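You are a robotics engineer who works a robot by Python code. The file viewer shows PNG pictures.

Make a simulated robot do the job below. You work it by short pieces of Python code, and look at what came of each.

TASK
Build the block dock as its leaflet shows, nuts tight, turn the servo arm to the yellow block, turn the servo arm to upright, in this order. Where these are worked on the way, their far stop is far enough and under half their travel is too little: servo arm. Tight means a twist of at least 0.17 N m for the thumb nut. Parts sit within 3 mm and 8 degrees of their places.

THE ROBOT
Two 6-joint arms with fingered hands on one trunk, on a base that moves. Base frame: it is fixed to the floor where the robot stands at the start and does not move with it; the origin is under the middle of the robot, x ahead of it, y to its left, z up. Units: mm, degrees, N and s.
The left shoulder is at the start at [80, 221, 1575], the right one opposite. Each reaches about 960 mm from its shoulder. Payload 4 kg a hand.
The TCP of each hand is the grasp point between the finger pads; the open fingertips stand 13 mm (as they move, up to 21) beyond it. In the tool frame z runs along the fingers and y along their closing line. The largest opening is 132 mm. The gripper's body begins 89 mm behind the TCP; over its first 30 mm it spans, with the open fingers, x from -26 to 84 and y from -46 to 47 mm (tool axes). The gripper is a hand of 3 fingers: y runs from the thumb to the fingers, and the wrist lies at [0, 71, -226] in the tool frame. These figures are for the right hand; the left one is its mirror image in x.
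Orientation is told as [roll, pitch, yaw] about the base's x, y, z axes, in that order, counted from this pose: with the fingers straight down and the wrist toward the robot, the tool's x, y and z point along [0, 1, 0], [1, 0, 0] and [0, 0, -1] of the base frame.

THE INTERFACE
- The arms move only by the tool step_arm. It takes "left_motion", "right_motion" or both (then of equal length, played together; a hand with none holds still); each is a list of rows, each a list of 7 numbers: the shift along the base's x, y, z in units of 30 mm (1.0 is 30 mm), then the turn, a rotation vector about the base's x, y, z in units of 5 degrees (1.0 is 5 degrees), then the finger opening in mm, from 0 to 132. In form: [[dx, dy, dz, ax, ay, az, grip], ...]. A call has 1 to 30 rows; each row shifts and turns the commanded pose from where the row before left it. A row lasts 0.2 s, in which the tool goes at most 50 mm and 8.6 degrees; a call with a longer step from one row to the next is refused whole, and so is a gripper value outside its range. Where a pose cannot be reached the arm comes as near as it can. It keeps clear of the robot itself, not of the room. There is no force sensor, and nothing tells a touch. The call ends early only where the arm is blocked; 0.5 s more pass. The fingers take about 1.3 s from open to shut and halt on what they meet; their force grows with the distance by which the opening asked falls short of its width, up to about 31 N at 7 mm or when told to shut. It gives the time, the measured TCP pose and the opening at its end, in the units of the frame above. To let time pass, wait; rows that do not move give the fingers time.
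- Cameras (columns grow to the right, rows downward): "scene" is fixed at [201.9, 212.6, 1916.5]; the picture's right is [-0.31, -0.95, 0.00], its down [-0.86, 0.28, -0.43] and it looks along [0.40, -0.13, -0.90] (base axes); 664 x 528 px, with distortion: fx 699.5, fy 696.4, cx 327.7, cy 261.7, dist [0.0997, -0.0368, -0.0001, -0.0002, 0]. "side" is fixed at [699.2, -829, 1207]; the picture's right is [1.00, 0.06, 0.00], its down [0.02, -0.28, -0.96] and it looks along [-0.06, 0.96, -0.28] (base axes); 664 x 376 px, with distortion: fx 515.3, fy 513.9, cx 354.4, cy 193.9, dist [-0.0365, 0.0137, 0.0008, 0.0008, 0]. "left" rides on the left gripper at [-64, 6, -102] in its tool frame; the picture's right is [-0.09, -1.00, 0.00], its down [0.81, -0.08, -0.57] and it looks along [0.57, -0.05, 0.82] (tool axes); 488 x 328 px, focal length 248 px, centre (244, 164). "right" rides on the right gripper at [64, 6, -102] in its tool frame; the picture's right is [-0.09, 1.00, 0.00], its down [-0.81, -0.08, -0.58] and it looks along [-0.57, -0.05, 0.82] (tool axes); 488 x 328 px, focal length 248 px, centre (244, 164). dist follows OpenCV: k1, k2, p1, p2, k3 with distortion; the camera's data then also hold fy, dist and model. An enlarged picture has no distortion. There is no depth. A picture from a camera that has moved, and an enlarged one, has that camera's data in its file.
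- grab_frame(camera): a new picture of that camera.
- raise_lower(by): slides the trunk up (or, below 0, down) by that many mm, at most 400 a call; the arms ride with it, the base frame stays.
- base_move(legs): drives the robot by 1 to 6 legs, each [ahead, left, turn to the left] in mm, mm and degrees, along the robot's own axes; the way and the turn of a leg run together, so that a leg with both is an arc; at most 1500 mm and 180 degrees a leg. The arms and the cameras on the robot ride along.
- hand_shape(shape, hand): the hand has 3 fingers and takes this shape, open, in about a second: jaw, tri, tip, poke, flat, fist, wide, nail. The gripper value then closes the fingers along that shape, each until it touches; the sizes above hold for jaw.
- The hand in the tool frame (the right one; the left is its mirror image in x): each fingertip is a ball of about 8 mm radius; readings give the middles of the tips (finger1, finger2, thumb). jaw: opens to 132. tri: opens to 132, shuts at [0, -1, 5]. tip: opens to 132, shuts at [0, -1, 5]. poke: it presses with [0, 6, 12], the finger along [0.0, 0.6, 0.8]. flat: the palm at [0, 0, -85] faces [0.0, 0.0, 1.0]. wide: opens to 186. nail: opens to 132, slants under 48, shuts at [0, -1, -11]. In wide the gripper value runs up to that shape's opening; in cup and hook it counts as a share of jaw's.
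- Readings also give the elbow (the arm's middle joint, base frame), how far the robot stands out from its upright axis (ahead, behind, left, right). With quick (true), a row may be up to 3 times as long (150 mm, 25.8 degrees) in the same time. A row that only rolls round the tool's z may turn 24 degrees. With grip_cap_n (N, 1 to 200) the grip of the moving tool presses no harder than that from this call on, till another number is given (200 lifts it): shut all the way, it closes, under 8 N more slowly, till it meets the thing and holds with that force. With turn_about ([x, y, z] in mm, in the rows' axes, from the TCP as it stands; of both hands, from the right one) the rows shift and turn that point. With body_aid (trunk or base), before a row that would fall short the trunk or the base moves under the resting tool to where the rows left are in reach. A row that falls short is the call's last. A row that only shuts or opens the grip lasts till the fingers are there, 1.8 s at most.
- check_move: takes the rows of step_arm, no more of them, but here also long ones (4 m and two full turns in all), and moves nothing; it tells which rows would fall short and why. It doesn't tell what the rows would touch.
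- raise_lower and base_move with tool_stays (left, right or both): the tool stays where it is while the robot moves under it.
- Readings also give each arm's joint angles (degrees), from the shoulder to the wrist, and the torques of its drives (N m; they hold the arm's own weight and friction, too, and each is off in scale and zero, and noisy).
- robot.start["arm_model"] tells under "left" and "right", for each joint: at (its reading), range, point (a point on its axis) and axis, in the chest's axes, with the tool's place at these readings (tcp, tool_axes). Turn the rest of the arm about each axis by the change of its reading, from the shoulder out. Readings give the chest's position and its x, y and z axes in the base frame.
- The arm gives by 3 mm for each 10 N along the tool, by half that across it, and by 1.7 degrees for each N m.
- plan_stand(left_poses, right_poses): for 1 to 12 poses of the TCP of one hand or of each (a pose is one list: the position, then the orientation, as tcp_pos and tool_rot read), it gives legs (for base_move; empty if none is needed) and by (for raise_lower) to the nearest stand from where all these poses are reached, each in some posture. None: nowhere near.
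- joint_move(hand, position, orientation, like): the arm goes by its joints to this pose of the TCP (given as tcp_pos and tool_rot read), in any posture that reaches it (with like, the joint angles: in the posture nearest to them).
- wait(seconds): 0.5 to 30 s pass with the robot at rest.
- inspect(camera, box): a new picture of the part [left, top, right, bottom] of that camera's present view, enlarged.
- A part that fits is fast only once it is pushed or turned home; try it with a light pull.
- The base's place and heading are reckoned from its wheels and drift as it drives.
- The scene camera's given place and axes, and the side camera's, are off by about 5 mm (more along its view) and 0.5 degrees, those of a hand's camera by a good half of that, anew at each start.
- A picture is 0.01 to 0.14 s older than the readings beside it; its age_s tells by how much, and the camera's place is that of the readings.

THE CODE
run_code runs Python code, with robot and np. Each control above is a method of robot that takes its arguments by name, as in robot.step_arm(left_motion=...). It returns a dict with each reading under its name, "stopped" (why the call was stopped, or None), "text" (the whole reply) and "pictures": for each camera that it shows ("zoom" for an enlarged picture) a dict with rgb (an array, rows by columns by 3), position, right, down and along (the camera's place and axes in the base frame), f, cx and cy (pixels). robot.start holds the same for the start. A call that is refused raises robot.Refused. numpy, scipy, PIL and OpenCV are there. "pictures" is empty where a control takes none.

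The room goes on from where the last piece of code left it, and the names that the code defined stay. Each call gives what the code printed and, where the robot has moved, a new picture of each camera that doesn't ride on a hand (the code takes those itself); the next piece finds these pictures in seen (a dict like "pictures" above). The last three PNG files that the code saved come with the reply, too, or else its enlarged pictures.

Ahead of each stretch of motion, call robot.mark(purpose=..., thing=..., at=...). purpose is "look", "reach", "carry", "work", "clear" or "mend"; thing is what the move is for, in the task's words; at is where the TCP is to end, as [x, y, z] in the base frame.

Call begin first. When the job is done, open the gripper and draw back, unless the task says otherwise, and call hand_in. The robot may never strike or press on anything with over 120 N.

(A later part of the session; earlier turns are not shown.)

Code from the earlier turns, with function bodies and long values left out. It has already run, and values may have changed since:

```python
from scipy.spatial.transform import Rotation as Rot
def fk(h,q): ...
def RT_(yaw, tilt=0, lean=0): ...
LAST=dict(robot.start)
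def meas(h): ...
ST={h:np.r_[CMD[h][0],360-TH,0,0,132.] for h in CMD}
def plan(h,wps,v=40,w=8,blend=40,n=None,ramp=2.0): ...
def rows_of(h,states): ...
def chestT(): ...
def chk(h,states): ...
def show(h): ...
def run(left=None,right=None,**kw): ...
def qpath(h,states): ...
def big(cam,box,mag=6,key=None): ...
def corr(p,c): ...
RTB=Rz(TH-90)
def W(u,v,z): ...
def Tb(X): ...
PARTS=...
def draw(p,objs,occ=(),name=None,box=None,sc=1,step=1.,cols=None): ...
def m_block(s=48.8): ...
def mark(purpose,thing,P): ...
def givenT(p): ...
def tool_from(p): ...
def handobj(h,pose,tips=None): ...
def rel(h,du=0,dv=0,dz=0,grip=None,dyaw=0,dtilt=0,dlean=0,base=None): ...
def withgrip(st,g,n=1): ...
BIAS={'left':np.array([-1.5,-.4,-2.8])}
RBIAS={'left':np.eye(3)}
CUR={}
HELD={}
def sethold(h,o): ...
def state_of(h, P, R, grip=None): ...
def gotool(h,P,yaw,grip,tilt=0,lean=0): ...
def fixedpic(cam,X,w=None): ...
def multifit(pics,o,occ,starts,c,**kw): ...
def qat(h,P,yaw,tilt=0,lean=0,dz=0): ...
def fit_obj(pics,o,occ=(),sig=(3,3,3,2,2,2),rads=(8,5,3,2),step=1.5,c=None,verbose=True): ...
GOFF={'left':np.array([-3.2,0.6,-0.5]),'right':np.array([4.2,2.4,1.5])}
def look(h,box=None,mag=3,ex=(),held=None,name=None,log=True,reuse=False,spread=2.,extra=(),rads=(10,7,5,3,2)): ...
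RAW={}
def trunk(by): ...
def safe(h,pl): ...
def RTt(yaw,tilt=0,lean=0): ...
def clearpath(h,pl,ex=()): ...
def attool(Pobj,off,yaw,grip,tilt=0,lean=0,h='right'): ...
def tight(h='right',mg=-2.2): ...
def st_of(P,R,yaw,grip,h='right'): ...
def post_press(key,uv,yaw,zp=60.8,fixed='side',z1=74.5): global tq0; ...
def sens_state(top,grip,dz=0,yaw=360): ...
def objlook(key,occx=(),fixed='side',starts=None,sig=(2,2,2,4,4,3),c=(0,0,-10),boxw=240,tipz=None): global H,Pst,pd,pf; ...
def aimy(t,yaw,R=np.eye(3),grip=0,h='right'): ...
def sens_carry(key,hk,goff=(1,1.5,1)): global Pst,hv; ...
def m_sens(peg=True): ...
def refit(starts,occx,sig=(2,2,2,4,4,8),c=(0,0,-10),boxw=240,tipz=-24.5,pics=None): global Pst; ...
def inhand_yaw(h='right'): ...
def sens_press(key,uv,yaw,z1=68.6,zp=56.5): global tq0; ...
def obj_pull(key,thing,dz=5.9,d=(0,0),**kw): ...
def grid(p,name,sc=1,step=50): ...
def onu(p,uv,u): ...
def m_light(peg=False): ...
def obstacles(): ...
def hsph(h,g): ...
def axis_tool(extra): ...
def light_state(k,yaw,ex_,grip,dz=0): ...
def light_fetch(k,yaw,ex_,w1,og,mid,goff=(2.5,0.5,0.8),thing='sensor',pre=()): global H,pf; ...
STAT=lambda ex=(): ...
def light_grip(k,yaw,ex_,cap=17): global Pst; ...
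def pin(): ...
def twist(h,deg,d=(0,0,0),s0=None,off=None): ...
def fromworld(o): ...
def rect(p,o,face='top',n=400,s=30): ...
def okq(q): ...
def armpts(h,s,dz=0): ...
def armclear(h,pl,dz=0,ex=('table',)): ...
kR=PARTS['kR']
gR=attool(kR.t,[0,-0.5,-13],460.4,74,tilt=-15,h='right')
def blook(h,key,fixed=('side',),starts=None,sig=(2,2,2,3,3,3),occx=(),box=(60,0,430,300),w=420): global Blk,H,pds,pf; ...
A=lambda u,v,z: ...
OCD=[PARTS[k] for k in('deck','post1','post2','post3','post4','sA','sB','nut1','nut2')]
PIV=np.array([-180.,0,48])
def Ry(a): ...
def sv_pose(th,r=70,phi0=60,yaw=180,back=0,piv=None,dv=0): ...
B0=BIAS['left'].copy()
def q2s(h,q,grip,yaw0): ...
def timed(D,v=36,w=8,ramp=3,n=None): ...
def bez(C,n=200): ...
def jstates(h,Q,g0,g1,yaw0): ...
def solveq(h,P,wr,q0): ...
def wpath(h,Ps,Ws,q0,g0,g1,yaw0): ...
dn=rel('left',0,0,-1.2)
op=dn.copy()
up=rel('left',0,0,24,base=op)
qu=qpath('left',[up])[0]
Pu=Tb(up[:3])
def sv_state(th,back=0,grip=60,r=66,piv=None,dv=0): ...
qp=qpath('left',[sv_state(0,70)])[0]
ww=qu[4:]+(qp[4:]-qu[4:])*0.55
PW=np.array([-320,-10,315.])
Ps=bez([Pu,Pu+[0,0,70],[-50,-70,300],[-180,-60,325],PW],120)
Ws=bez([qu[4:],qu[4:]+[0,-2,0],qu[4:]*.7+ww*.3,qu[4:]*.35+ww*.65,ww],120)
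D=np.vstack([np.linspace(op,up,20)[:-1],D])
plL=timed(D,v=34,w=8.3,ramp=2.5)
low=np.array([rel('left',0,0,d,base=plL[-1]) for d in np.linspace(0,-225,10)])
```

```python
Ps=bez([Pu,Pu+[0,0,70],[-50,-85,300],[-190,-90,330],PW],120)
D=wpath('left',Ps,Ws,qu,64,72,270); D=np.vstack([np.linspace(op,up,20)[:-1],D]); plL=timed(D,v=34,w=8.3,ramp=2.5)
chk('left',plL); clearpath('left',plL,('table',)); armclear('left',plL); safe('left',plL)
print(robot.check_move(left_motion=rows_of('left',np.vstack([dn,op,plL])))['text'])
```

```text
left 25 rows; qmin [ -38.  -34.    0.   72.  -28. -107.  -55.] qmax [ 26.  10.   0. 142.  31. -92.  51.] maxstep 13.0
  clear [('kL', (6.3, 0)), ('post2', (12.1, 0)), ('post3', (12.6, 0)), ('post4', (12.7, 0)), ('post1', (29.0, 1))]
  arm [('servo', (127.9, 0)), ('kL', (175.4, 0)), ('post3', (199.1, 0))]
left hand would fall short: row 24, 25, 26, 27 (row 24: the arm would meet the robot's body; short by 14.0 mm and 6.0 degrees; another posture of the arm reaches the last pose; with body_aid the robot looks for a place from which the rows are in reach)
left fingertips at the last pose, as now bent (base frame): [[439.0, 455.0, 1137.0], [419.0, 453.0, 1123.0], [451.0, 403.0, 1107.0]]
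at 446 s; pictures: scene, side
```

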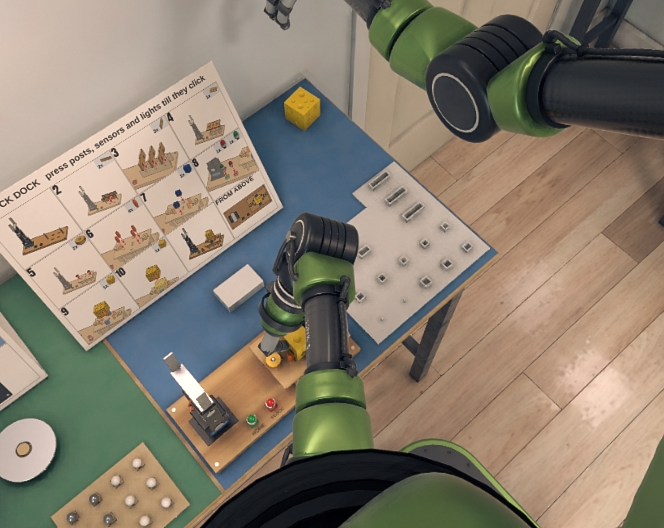

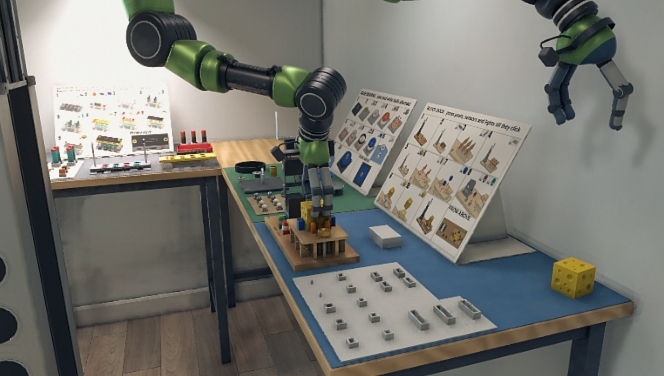

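```python
ww=qu[4:]+(qp[4:]-qu[4:])*0.5; ww[1]=-100; PW=np.array([-315,75,312.])
Ps=bez([Pu,Pu+[0,0,90],[-40,-40,350],[-190,-10,345],PW],120); Ws=bez([qu[4:],qu[4:]+[0,-2,0],qu[4:]*.7+ww*.3,qu[4:]*.35+ww*.65,ww],120)
D=wpath('left',Ps,Ws,qu,64,72,270); D=np.vstack([np.linspace(op,up,20)[:-1],D]); plL=timed(D,v=35,w=8.3,ramp=2.5)
chk('left',plL); clearpath('left',plL,('table',)); armclear('left',plL); safe('left',plL); print(qpath('left',plL[-1:]).round())
print(np.c_[[Tb(s[:3]) for s in plL],plL[:,3:]].round(0).astype(int).tolist())
low=np.array([rel('left',0,0,d,base=plL[-1]) for d in np.linspace(0,-225,10)]); clearpath('left',low); armclear('left',low[-1:],dz=-225,ex=())
s=low[-1]; sp=hsph('left',72); X=sp[:,:3]@RTt(*s[3:6]).T+Tb(s[:3])+BIAS['left']; print((X-sp[:,3:]).min(0).round(),(X+sp[:,3:]).max(0).round())
print(robot.check_move(left_motion=rows_of('left',np.vstack([dn,op,plL])))['text'])
```

```text
left 23 rows; qmin [ -38.  -23.    0.   72.  -28. -107.  -55.] qmax [  19.   10.    0.  137.   26. -100.   41.] maxstep 13.0
  clear [('kL', (6.3, 0)), ('post2', (12.2, 0)), ('post3', (12.8, 0)), ('post4', (12.8, 0)), ('servo', (21.9, 13))]
  arm [('servo', (128.0, 0)), ('kL', (175.6, 0)), ('post3', (199.3, 0))]
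[[  19.  -10.    0.  125.   26. -100.   41.]]
[[-5, -1, 94, 270, 0, -5, 64], [-5, -1, 115, 270, 1, -5, 64], [-8, -3, 149, 272, 6, -10, 65], [-13, -6, 182, 277, 11, -16, 65], [-22, -9, 210, 283, 14, -22, 66], [-33, -12, 235, 290, 15, -28, 67], [-47, -13, 257, 298, 15, -33, 67], [-61, -14, 274, 306, 14, -38, 67], [-76, -14, 289, 314, 13, -42, 68], [-93, -12, 300, 321, 10, -45, 68], [-109, -10, 309, 329, 7, -48, 69], [-127, -7, 316, 337, 4, -50, 69], [-144, -2, 322, 344, 1, -51, 69], [-162, 2, 325, 351, -3, -51, 70], [-180, 8, 327, 359, -7, -52, 70], [-199, 15, 328, 366, -10, -51, 70], [-218, 22, 328, 374, -14, -50, 70], [-237, 31, 327, 381, -17, -49, 71], [-257, 41, 324, 389, -21, -47, 71], [-278, 52, 321, 397, -24, -44, 71], [-298, 64, 316, 406, -27, -40, 72], [-311, 72, 313, 411, -28, -37, 72], [-315, 75, 312, 413, -29, -36, 72]]
  clear [('servo', (37.1, 8)), ('table', (57.4, 9)), ('board', (64.1, 9)), ('green', (133.0, 9)), ('leaf', (268.1, 1))]
  arm [('servo', (66.8, 0)), ('table', (104.4, 0)), ('board', (202.3, 0))]
[-370. -113.   46.] [-227.  107.  334.]
every row is in reach
left fingertips at the last pose, as now bent (base frame): [[528.0, 481.0, 1137.0], [508.0, 486.0, 1125.0], [523.0, 432.0, 1101.0]]
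at 446 s; pictures: scene, side
```

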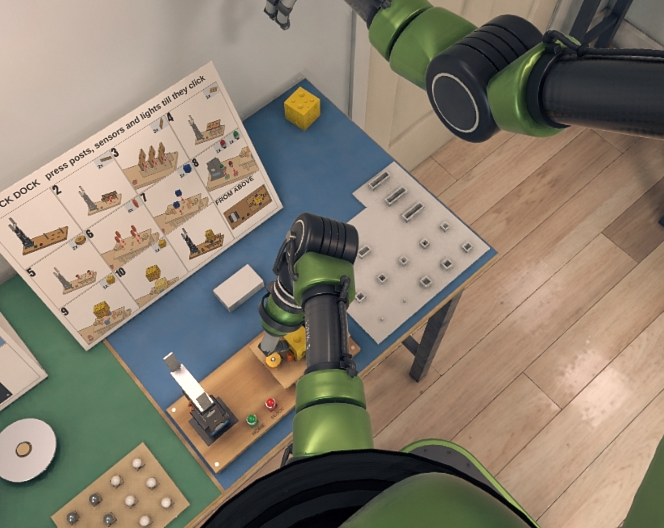

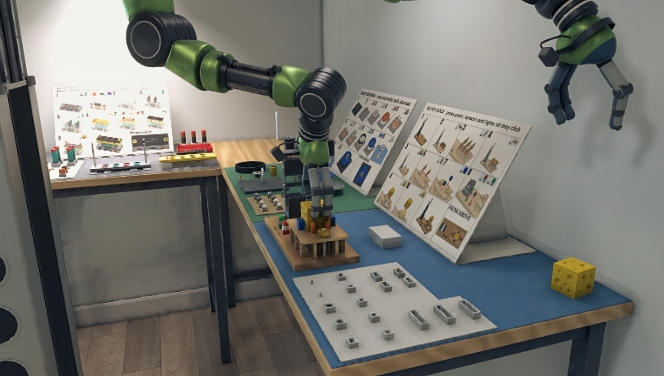

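```python
Ps=bez([Pu,Pu+[0,0,100],[-35,-30,370],[-190,0,360],PW],120)
D=wpath('left',Ps,Ws,qu,64,72,270); D=np.vstack([np.linspace(op,up,20)[:-1],D]); plL=timed(D,v=35,w=8.3,ramp=2.5)
clearpath('left',plL,('table',)); safe('left',plL); t=robot.check_move(left_motion=rows_of('left',np.vstack([dn,op,plL])))['text']; assert 'every row' in t,t
mark('carry','yellow block',dn[:3]); run(left=np.array([dn]))
mark('clear','yellow block',plL[-1][:3]); run(left=np.vstack([op,plL]))
o=PARTS['kL']; ps=fixedpic('scene',o.t-[0,0,20]); pdd=fixedpic('side',o.t-[0,0,20])
o=fit_obj([ps,pdd],o,OCD,sig=(3,3,3,1,1,3),rads=(6,4,3,2),step=1.)
draw(ps,[o]+OCD,[],'a.png',step=2,sc=1.5); draw(pdd,[o]+OCD,[],'b.png',step=2,sc=1.5)
```

```text
clear [('kL', (6.3, 0)), ('post2', (12.2, 0)), ('post3', (12.9, 0)), ('post4', (12.9, 0)), ('post1', (29.7, 1))]
left t 446.6 tcp(table) [-5.  -2.3 86.3] err [-1.4 -0.2 -0.8] rot err [ 0.2  0.1 -0.2] gap 44.3 q [-38.1, 10.0, 0.0, 70.1, -27.7, -102.4, -52.0] chest z 1586.1
left t 452.7 tcp(table) [-315.6   74.8  309.8] err [-0.3  0.6 -2.2] rot err [-0.2  0.1 -0.2] gap 70.6 q [19.3, -10.0, 0.0, 124.3, 26.1, -99.7, 40.8] chest z 1585.1
  fit: t [-0.83 -0.22 90.51] rot [-0.22  0.02 -0.37] n [317, 320] med 0.26 sd [0.05 0.05 0.06 0.12 0.12 0.11]
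at 453 s; pictures: scene, side, a.png, b.png
```

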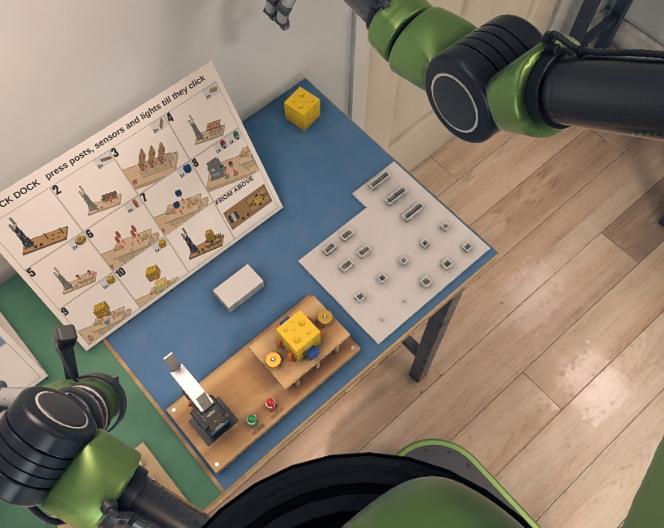

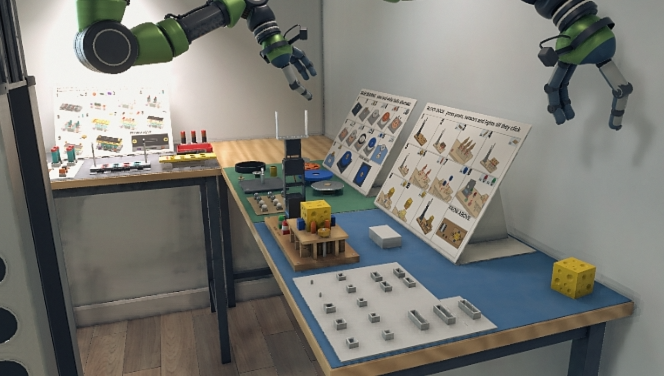

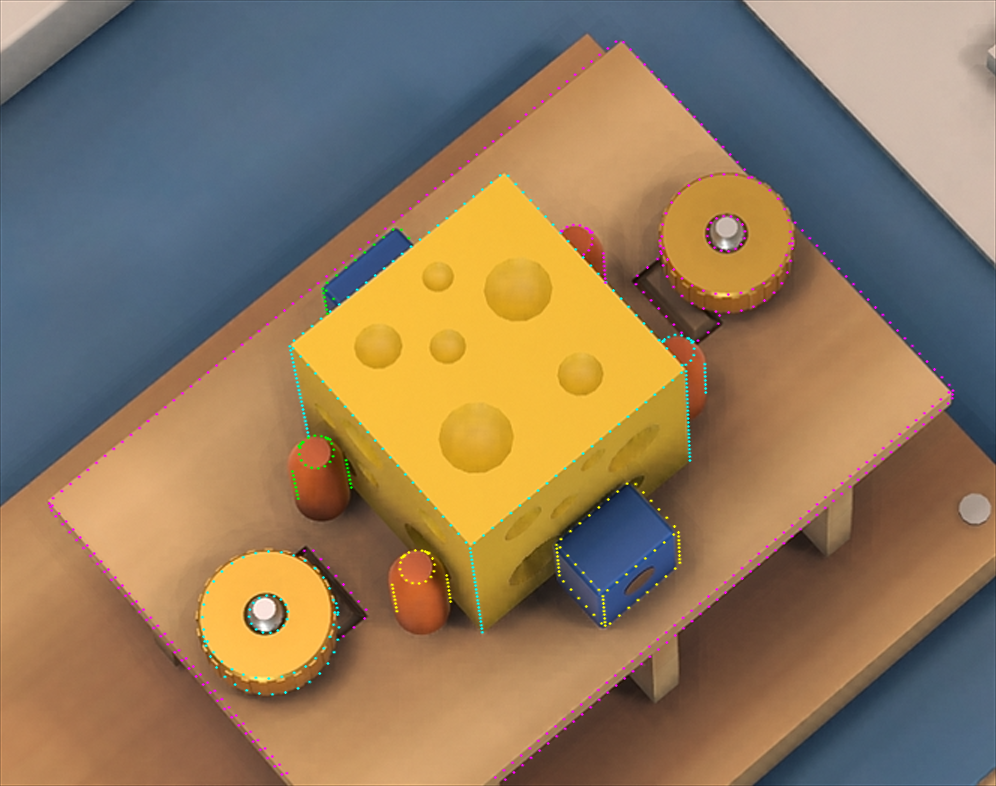

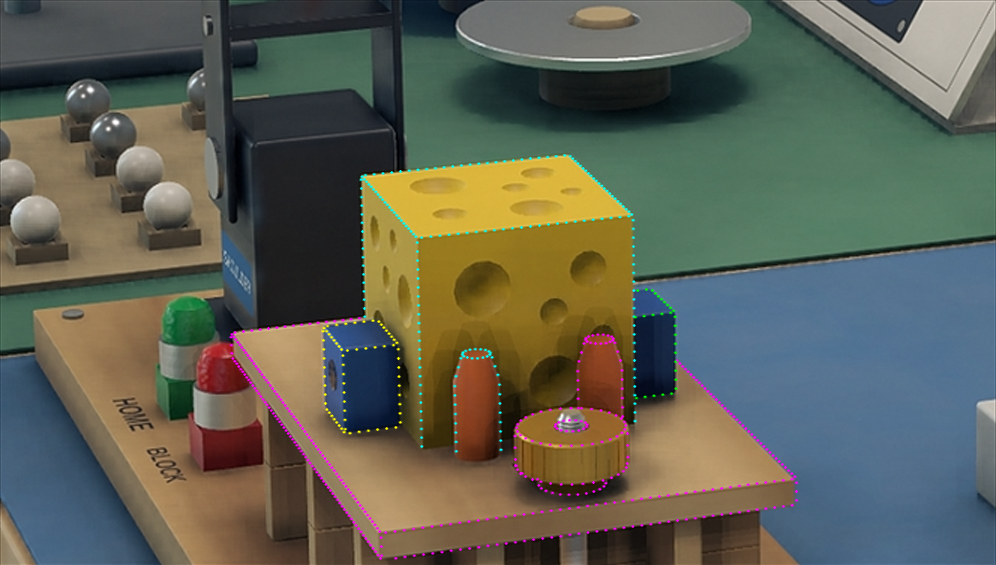

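```python
low=np.array([rel('right',0,0,d) for d in np.linspace(0,-220,10)]); clearpath('right',low); X=armpts('right',low[-1],-220); print(X.round()[[0,6,11,14]])
sp=hsph('right',74); X=sp[:,:3]@RTt(*low[-1][3:6]).T+Tb(low[-1][:3])+BIAS['right']; lo=(X-sp[:,3:]).min(0); print(lo.round(),(X+sp[:,3:]).max(0).round()); assert lo[0]>175 and lo[2]>40
mark('reach','yellow block',gR[:3]); trunk(-220); show('right'); show('left')
GOFF['right']=np.array([2.5,0.5,0.8]); p=big('right',[60,0,430,300],3); RAW['right']=p; g_=givenT(p); draw(corr(g_,np.r_[GOFF['right'],0,.1,.05]),[kR],[],'a.png')
q=fixedpic('side',kR.t+[0,0,10]); draw(q,[kR],[],'b.png',sc=1.5)
```

```text
clear [('kR', (25.3, 9)), ('table', (60.8, 9)), ('ped', (278.9, 9)), ('board', (327.5, 9)), ('deck', (373.9, 4))]
[[244.  56. 274.  48.]
 [251. 183. 281.  48.]
 [258. 288. 286.  48.]
 [237. -55. 307.  75.]]
[202. 232.  50.] [387. 377. 342.]
None -218.39999999999986 [-618.0, 222.0]
right t 456.1 tcp(table) [313.4 356.2  74.3] err [-0.5  1.8  1.7] rot err [ 0.1  0.3 -0.9] gap 74.0 q [2.6, 44.6, 0.0, 47.7, -37.6, -72.3, -91.9] chest z 1366.7
left t 456.1 tcp(table) [-315.3   74.4   90.3] err [-0.7  0.2 -1.7] rot err [-0.1  0.1 -0.1] gap 70.6 q [19.3, -10.0, 0.0, 124.1, 26.0, -99.4, 40.7] chest z 1366.7
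at 456 s; pictures: scene, side, a.png, b.png
```

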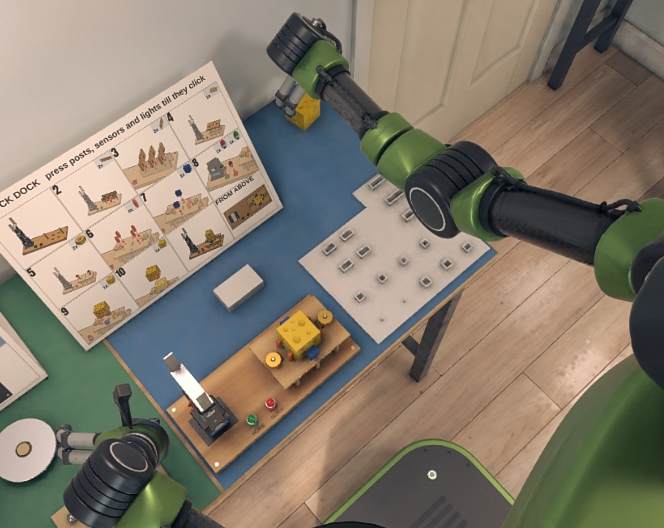

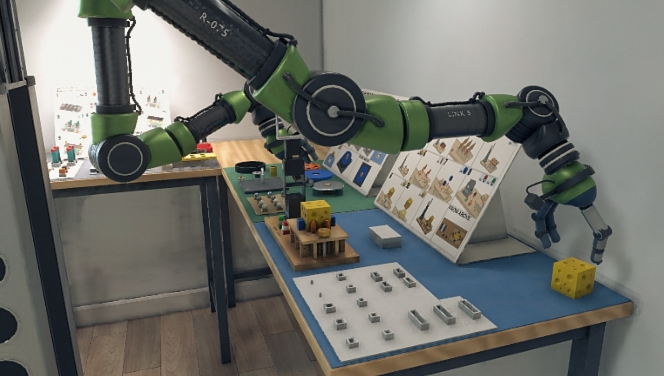

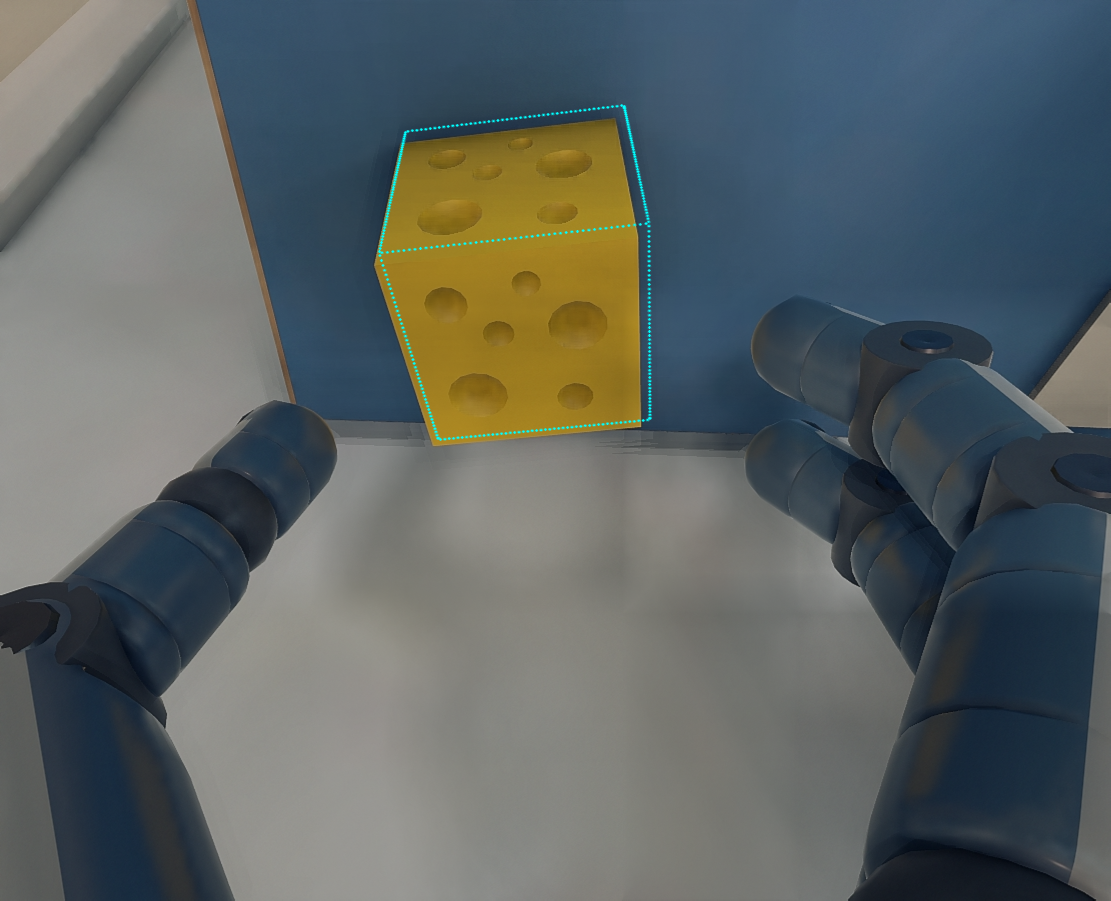

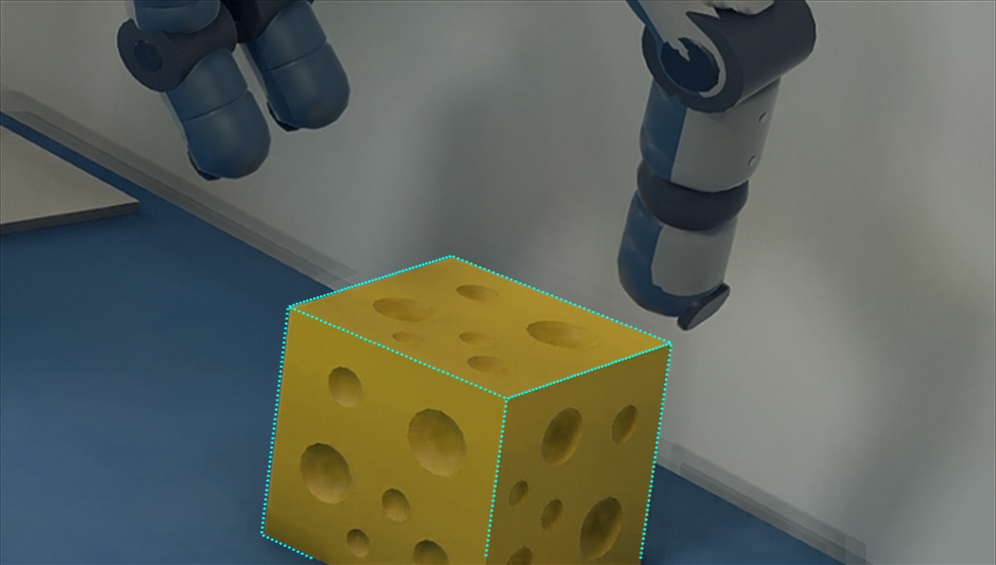

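```python
GOFF['right']=np.array([0.5,-2.5,0.5]); pf,H=look('right',reuse=True,ex=[k for k in PARTS if k!='kR'],name='a.png',rads=(14,10,7,5,3,2))
gR=attool(kR.t-[0,0,17],[0,1.2,4.5],460.4+0.8,68,tilt=-15,h='right'); a=rel('right',0,-3,24,base=gR); a[6]=74
pl=plan('right',[a,gR],v=16,w=4,blend=12,ramp=2); chk('right',pl); clearpath('right',pl)
```

```text
cam q [0.88, 0.88, 0.88, 0.88, 0.88, 0.88, 0.88] n 169 moved [ 0.81 -0.13  1.07  0.01  0.04  0.06] sd [0.44 0.46 0.33 0.17 0.14 0.13]
  tool [315.38 358.33  69.95] cam-given [ 1.3 -2.6  1.6] bias [ 0.18  1.62 -2.61] [-0.3  0.2 -0.7]
right 6 rows; qmin [  3.  45.   0.  29. -41. -71. -92.] qmax [  3.  50.   0.  46. -38. -61. -85.] maxstep 5.0
  clear [('kR', (8.0, 5)), ('table', (15.7, 5)), ('ped', (275.4, 5)), ('deck', (316.6, 5)), ('board', (326.2, 2))]
at 456 s; pictures: a.png
```

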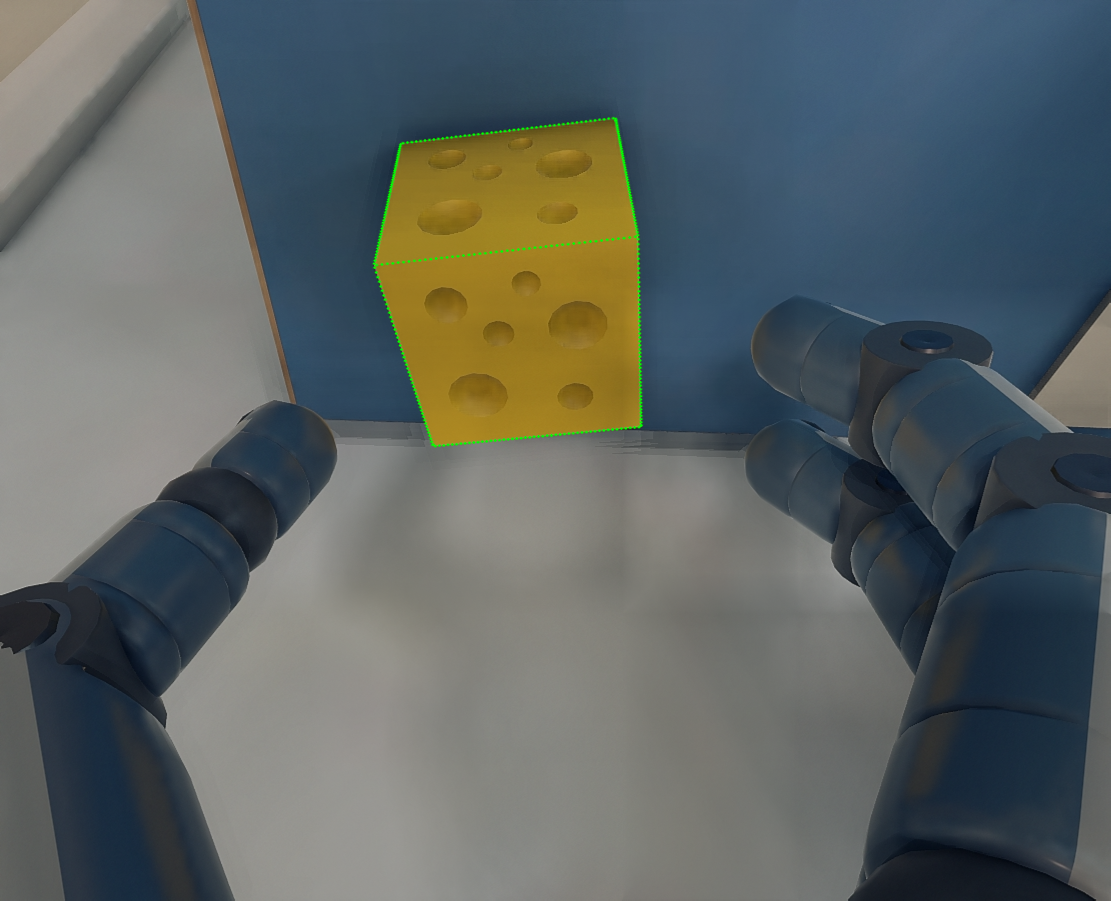

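```python
mark('reach','yellow block',gR[:3]); run(right=withgrip(pl,0),grip_cap_n=10); print(LAST['right_fingertips'])
p=big('right',[60,0,430,300],3); g_=givenT(p); s0=corr(g_,np.r_[1.3,-2.6,1.6,0.01,0.14,0.11]); Hh=handobj('right',tool_from(s0)); q=fixedpic('side',kR.t-[0,0,10])
Blk=kR.at(kR.t.copy(),kR.R.copy()); Blk=fit_obj([s0,q],Blk,[Hh],sig=(3,3,2,3,3,3),rads=(14,10,6,3,2),step=1.2,c=(0,0,-24)); CUR['right']=(s0,Hh); sethold('right',Blk); draw(s0,[Blk],[Hh],'a.png'); draw(q,[Blk],[Hh],'b.png',sc=1.5)
print(Hh.t-Tb(ST['right'][:3]))
```

```text
right t 459.3 tcp(table) [317.5 364.6  25.6] err [0.2 1.7 0.3] rot err [ 0.5  0.2 -0.8] gap 43.9 q [3.2, 50.1, 0.0, 29.2, -40.3, -61.1, -84.3] chest z 1366.6
[[12.4, 30.6, 4.6], [-12.4, 30.9, 5.0], [-0.4, -29.4, 3.5]]
  fit: t [318.69 365.81  35.26] rot [ 0.95 -1.49 10.64] n [120, 203] med 0.23 sd [0.05 0.1  0.08 0.16 0.15 0.16]
  in hand [ -5.63   0.39 -11.92]
[ 0.1 -1.  -3. ]
at 459 s; pictures: scene, side, a.png, b.png
```

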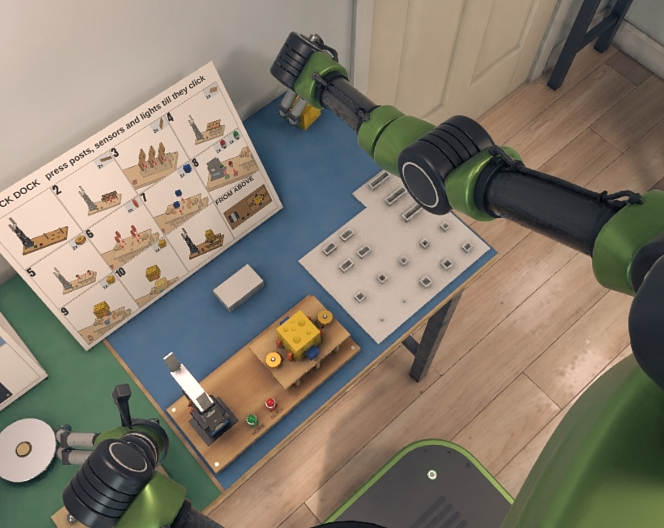

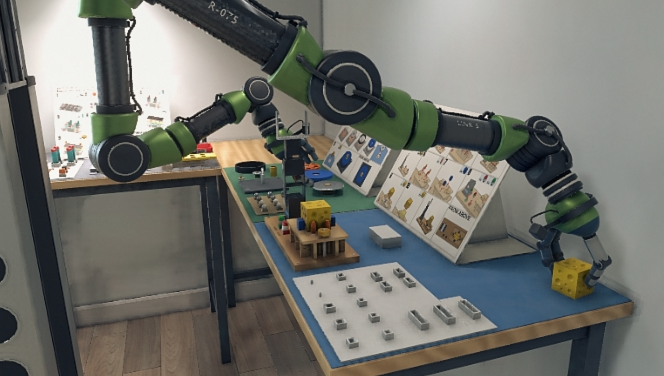

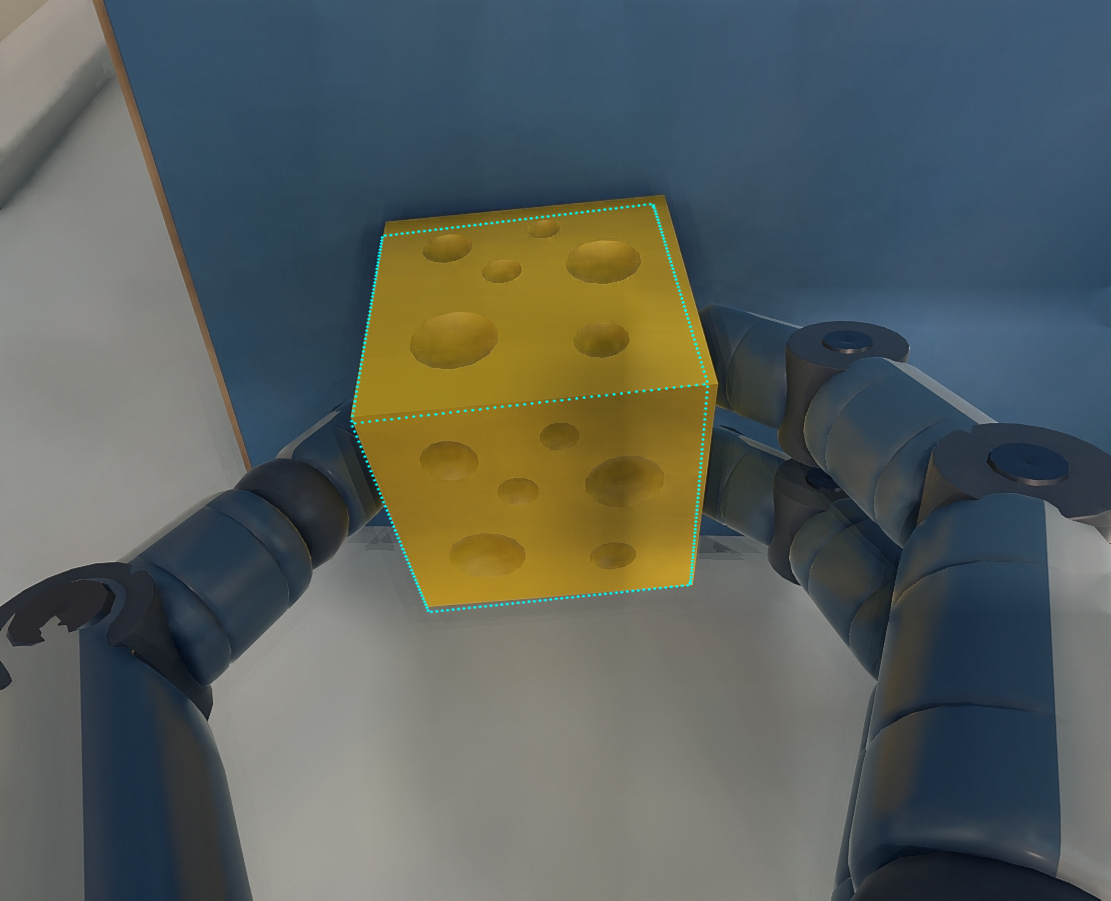

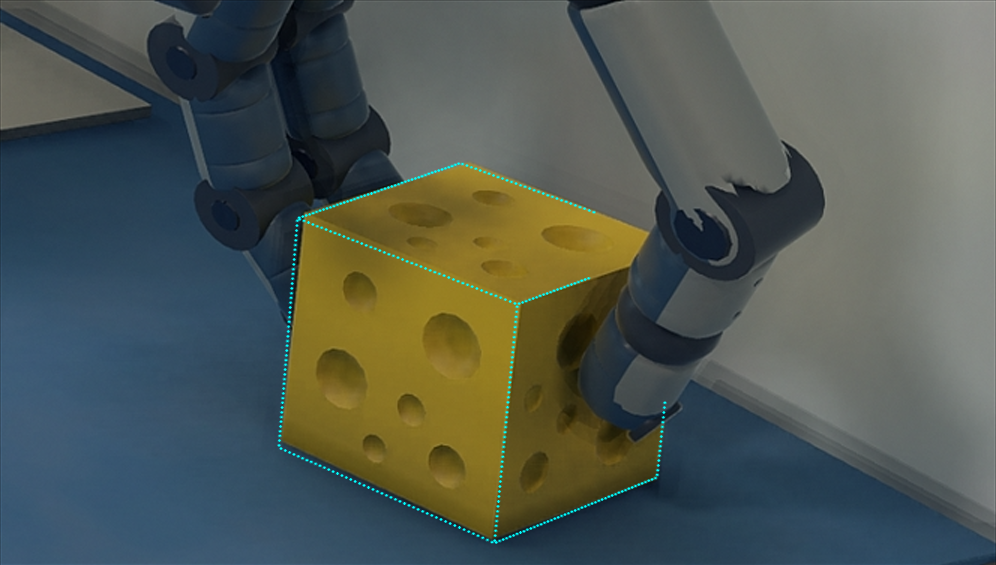

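```python
occ=[tight('right',-1.2)]
Blk=multifit([s0],Blk,occ,[(a,b,c,0,0,0) for a in(-1.5,0) for b in(-2,0) for c in(0,2)],(0,0,-24),sig=(4,4,4,3,3,3),rads=(14,10,6,3,2),step=1.2)
Blk.R=Blk.R@np.diag([-1,-1,1.]); sethold('right',Blk); draw(s0,[Blk],occ,'a.png')
del PARTS['kR']
BIAS['right']=np.array([2.8,2.0,-4.5]); RBIAS['right']=Rot.from_rotvec([0,0.2,-0.6],degrees=True).as_matrix()
sv=ST['right'].copy(); ST['right']=rel('right',0,0,220)
AR=lambda u,v,z:aimy([u,v,z],270,h='right')
e5=AR(0.2,-0.15,146); e4=AR(12,6,185); print(ST['right'],e5)
e2=gotool('right',[300,200,235],400,0,-15,0); e3=gotool('right',[150,50,205],320,0,-15,0)
plR=plan('right',[e2,e3,e4,e5],v=32,w=8.2,blend=[90,90,30],ramp=3); ST['right']=sv
Q=np.array([qat('right',Tb(s[:3]),*s[3:6],dz=219) if qat('right',Tb(s[:3]),*s[3:6],dz=219) is not None else np.full(6,np.nan) for s in plR]); print(len(plR),Q.astype(int).tolist())
clearpath('right',plR,('table',))
```

```text
q 0.974 [318.6  363.6   36.55] [-0.12 -0.58  9.82]
  q 0.974 [318.6  363.6   36.55] [-0.12 -0.58  9.82]
  q 0.974 [318.6  363.6   36.55] [-0.12 -0.58  9.82]
  in hand [ -3.88   0.91 -13.72]
[1036.9  -11.  1053.3  461.2  -15.     0.     0. ] [572.4 138.8 944.2 270.9 -15.   -1.6   0. ]
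28 [[3, 51, 26, -42, -60, -82], [2, 48, 33, -42, -66, -81], [2, 44, 40, -42, -73, -77], [1, 41, 46, -42, -81, -72], [0, 38, 50, -42, -88, -67], [-1, 36, 54, -42, -95, -62], [-1, 34, 57, -41, -102, -56], [-2, 33, 59, -40, -108, -50], [-3, 32, 61, -38, -114, -43], [-3, 31, 62, -35, -119, -36], [-4, 30, 63, -31, -124, -27], [-5, 29, 64, -26, -128, -18], [-6, 28, 65, -20, -132, -7], [-6, 27, 66, -13, -134, 4], [-7, 26, 68, -5, -136, 16], [-7, 24, 69, 3, -136, 28], [-8, 23, 71, 11, -135, 40], [-9, 21, 73, 19, -133, 51], [-9, 19, 75, 25, -130, 62], [-10, 18, 77, 31, -126, 72], [-11, 16, 79, 35, -121, 81], [-13, 14, 80, 38, -115, 89], [-15, 13, 81, 40, -109, 97], [-17, 11, 83, 41, -102, 105], [-19, 10, 83, 41, -95, 112], [-21, 9, 81, 41, -89, 114], [-22, 9, 78, 41, -87, 113], [-22, 9, 77, 41, -86, 113]]
  clear [('kL', (23.3, 27)), ('post4', (51.8, 27)), ('sA', (54.5, 27)), ('post2', (55.4, 27)), ('post3', (59.7, 26))]
at 459 s; pictures: a.png
```

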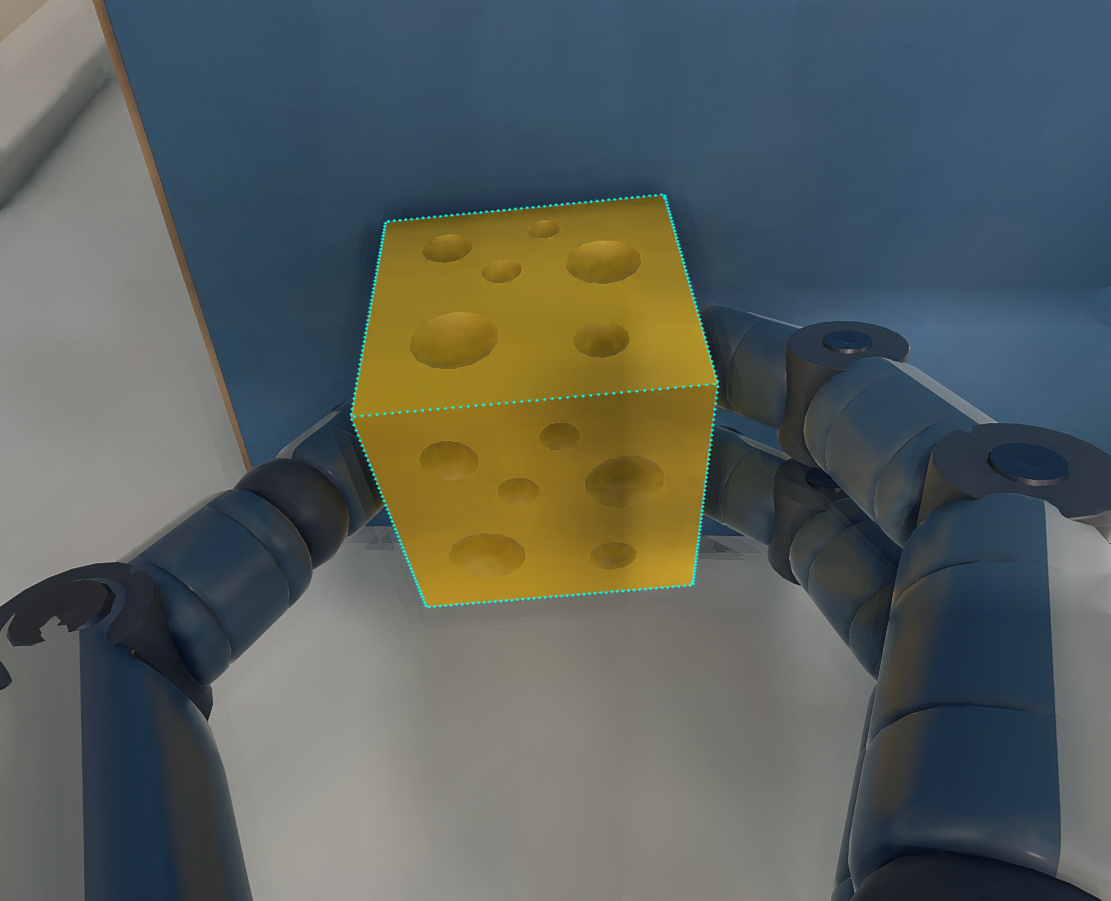

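```python
mark('carry','yellow block',AR(0.2,-0.15,139.2)[:3]); trunk(219); show('right'); show('left'); print(LAST['right_fingertips'])
e5=AR(0.2,-0.15,146); e4=AR(0.2,-0.15,168); q0=qpath('right',[ST['right']])[0]; q4=qpath('right',[e4])[0]; P0=Tb(ST['right'][:3]); P4=Tb(e4[:3])
Ps=bez([P0,P0+[-10,-130,-10],[140,60,235],P4+[0,0,45],P4],120)
lin=lambda f:q0[4:]*(1-f)+q4[4:]*f
Ws=bez([q0[4:],lin(.2)+[0,-18,0],lin(.6)+[0,-30,0],lin(1)+[0,-8,0],q4[4:]],120)
D=wpath('right',Ps,Ws,q0,0,0,461); D=np.vstack([D,np.linspace(e4,e5,20)[1:]]); plR=timed(D,v=32,w=8.2,ramp=3)
chk('right',plR); clearpath('right',plR,('table',)); armclear('right',plR); safe('right',plR)
print(np.c_[[Tb(s[:3]) for s in plR],plR[:,3:6]].round(0).astype(int).tolist())
cs=np.array([[a,b,c] for a in(-24.4,24.4) for b in(-24.4,24.4) for c in(0,-48.8)])@HELD['right'][1].T+HELD['right'][0]
print([round((cs@RTt(*s[3:6]).T+Tb(s[:3])+BIAS['right'])[:,2].min()) for s in plR])
print(robot.check_move(right_motion=rows_of('right',plR[:30]))['text'])
```

```text
None 216.5 [-837.0, 3.0]
right t 462.5 tcp(table) [318.6 365.3 244.9] err [0.8 0.7 0.6] rot err [ 0.5  0.2 -0.8] gap 44.0 q [3.2, 49.7, 0.0, 30.4, -40.1, -61.7, -84.9] chest z 1583.1
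left t 462.5 tcp(table) [-314.4   74.   308.6] err [-1.1 -0.6 -2.4] rot err [-0.1  0.1 -0.1] gap 70.6 q [19.4, -10.0, 0.0, 124.4, 26.0, -99.7, 40.8] chest z 1583.1
[[12.4, 30.6, 4.6], [-12.2, 29.1, 4.9], [-0.4, -29.4, 3.5]]
right 34 rows; qmin [nan nan nan nan nan nan nan] qmax [nan nan nan nan nan nan nan] maxstep nan
  clear [('kL', (23.3, 33)), ('post4', (51.8, 33)), ('sA', (54.5, 33)), ('post2', (55.4, 33)), ('post3', (60.1, 32))]
unreachable 2
  arm [('leaf', (156.7, 25)), ('servo', (186.2, 27)), ('kL', (210.1, 33))]
right 34 rows; qmin [nan nan nan nan nan nan nan] qmax [nan nan nan nan nan nan nan] maxstep nan
Traceback (most recent call last):
  File "code245", line 7, in <module>
    chk('right',plR); clearpath('right',plR,('table',)); armclear('right',plR); safe('right',plR)
                                                                                ~~~~^^^^^^^^^^^^^
  File "code92", line 4, in safe
    if not okk: chk(h,pl); raise Exception('path out of range')
                           ^^^^^^^^^^^^^^^^^^^^^^^^^^^^^^^^^^^^
Exception: path out of range
at 463 s; pictures: scene, side
```

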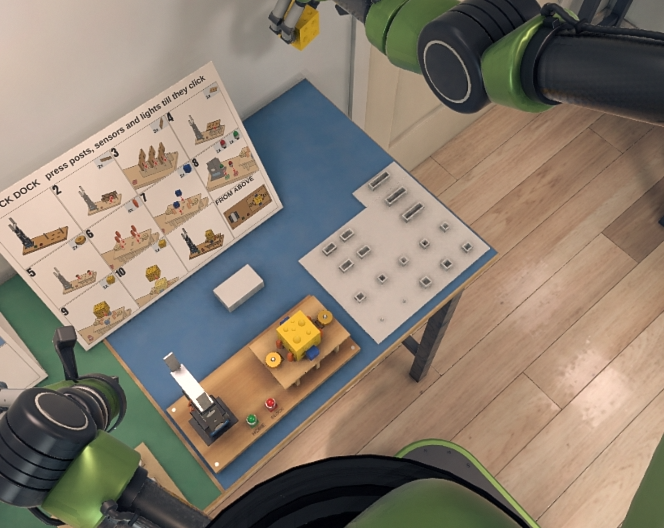

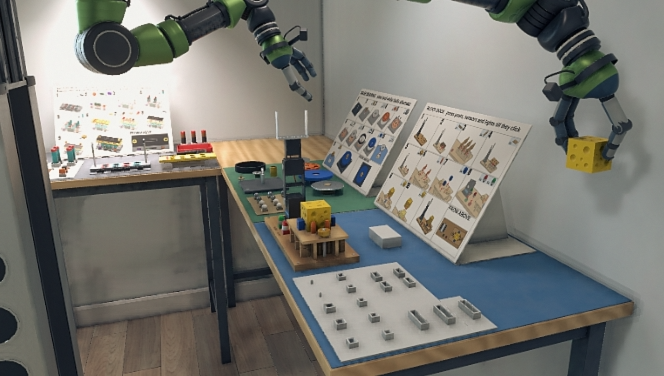

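```python
print(q0.round(),q4.round()); print(np.c_[[Tb(s[:3]) for s in D[:12]],D[:12,3:6]].round(1)); print(qpath('right',plR[:5]).round())
print(state_of('right',Tb(ST['right'][:3]),RTt(*ST['right'][3:6])),ST['right'])
```

```text
[  3.  49.   0.  31. -40. -62. -86.] [-22.   8.   0.  83.  41. -90. 116.]
[[319.2 364.5 244.3 461.2 -14.9  -0. ]
 [318.8 360.1 243.9 459.1 -12.4  -1.6]
 [318.3 355.7 243.6 457.  -11.1  -2.8]
 [317.6 351.2 243.3 455.  -10.   -3.8]
 [316.8 346.7 243.  452.9  -9.1  -4.7]
 [315.9 342.2 242.7 450.9  -8.3  -5.5]
 [314.9 337.7 242.4 448.8  -7.5  -6.2]
 [313.7 333.1 242.1 446.7  -6.8  -6.9]
 [312.5 328.5 241.8 444.6  -6.1  -7.5]
 [311.1 323.9 241.5 442.5  -5.4  -8. ]
 [309.6 319.3 241.3 440.4  -4.7  -8.4]
 [308.  314.6 241.  438.2  -4.1  -8.8]]
[[  3.  51.   0.  28. -40. -62. -85.]
 [  3.  55.   0.  21. -39. -63. -83.]
 [ nan  nan  nan  nan  nan  nan  nan]
 [  4.  57.   0.  18. -34. -73. -77.]
 [  4.  54.   0.  24. -31. -81. -74.]]
[1036.9  -11.  1052.3  461.2  -15.     0.     0. ] [1036.9  -11.  1052.3  461.2  -15.     0.     0. ]
at 463 s; pictures: none, as the robot has not moved
```

```python
Ps=bez([P0,P0+[-15,-150,-10],[150,60,225],P4+[0,0,40],P4],150)
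Ws=bez([q0[4:],lin(.1)+[0,-6,0],lin(.55)+[0,-48,0],lin(1)+[0,-18,0],q4[4:]],150)
D=wpath('right',Ps,Ws,q0,0,0,461); D=np.vstack([D,np.linspace(e4,e5,20)[1:]]); plR=timed(D,v=32,w=8.4,ramp=2.5)
chk('right',plR); clearpath('right',plR,('table',)); armclear('right',plR); safe('right',plR)
print(np.c_[[Tb(s[:3]) for s in plR],plR[:,3:6]].round(0).astype(int).tolist())
cs=np.array([[a,b,c] for a in(-24.4,24.4) for b in(-24.4,24.4) for c in(0,-48.8)])@HELD['right'][1].T+HELD['right'][0]
print([round((cs@RTt(*s[3:6]).T+Tb(s[:3])+BIAS['right'])[:,2].min()) for s in plR])
print(robot.check_move(right_motion=rows_of('right',plR[:30]))['text'])
```

```text
right 33 rows; qmin [nan nan nan nan nan nan nan] qmax [nan nan nan nan nan nan nan] maxstep nan
  clear [('kL', (23.3, 32)), ('post4', (51.8, 32)), ('sA', (54.5, 32)), ('post2', (55.4, 32)), ('post3', (61.1, 31))]
unreachable 25
  arm [('leaf', (155.2, 21)), ('servo', (186.3, 26)), ('kL', (210.1, 32))]
right 33 rows; qmin [nan nan nan nan nan nan nan] qmax [nan nan nan nan nan nan nan] maxstep nan
Traceback (most recent call last):
  File "code247", line 4, in <module>
    chk('right',plR); clearpath('right',plR,('table',)); armclear('right',plR); safe('right',plR)
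                                                                                ~~~~^^^^^^^^^^^^^
  File "code92", line 4, in safe
    if not okk: chk(h,pl); raise Exception('path out of range')
                           ^^^^^^^^^^^^^^^^^^^^^^^^^^^^^^^^^^^^
Exception: path out of range
at 463 s; pictures: none, as the robot has not moved
```

```python
print(np.c_[[Tb(s[:3]) for s in plR],plR[:,3:6],np.nan_to_num(qpath('right',plR))[:,[0,1,3,4,5,6]]].round(0).astype(int))
```

```text
[[ 319  362  244  461  -13   -1    3   51   27  -40  -62  -85]
 [ 318  352  243  458   -9   -3    3   57   16  -40  -62  -84]
 [ 313  328  242  452   -5   -6    3   56   19  -36  -71  -84]
 [ 305  304  240  445   -1   -8    3   52   27  -33  -81  -83]
 [ 297  282  239  437    1   -8    3   49   33  -31  -89  -79]
 [ 287  263  237  429    3   -8    3   47   38  -29  -97  -74]
 [ 277  244  236  421    5   -7    2   44   41  -28 -104  -68]
 [ 266  226  234  413    6   -6    2   42   45  -26 -110  -61]
 [ 255  209  233  405    6   -3    1   41   47  -24 -116  -54]
 [ 242  193  231  397    6   -1   -1   39   49  -22 -122  -45]
 [ 229  177  229  389    4    2   -2   38   51  -20 -127  -36]
 [ 216  161  227  382    2    5   -4   37   52  -16 -131  -26]
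 [ 202  146  225  375   -1    8   -5   36   52  -12 -135  -14]
 [ 187  131  223  369   -6   11   -7   35   52   -7 -137   -2]
 [ 172  116  221  362  -10   12   -9   35   51   -2 -139   11]
 [ 156  102  218  357  -16   13  -12   35   49    4 -139   24]
 [ 140   88  216  351  -21   14  -14   35   47   10 -138   37]
 [ 123   75  213  344  -27   13  -16   36   44   15 -136   50]
 [ 106   63  209  338  -32   12  -18   37   41   19 -133   61]
 [  89   51  205  330  -37    9  -19   38   37   23 -129   72]
 [  72   40  201  321  -41    5  -21   40   32   27 -124   81]
 [  56   29  197  311  -44    1  -22   41   27   30 -118   89]
 [  40   20  191  301  -47   -4  -23   43   23   32 -113   97]
 [  25   12  185  290  -48   -9  -23   45   18   35 -106  103]
 [  12    5  178  279  -49  -13  -23   46   14   37 -100  109]
 [   1    0  169  268  -49  -17    0    0    0    0    0    0]
 [  -3   -2  158  262  -46  -19  -22   36   31   41  -97  123]
 [  -3   -2  158  264  -38  -14  -22   26   52   40  -98  125]
 [  -3   -2  158  266  -31  -10  -22   20   65   40  -96  124]
 [  -3   -2  157  268  -23   -6  -22   14   74   40  -94  121]
 [  -3   -2  157  271  -16   -2  -22    9   82   41  -90  117]
 [  -3   -2  142  271  -15   -2  -22    8   80   41  -88  114]
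 [  -3   -2  136  271  -15   -2  -22    9   79   41  -87  114]]
at 463 s; pictures: none, as the robot has not moved
```

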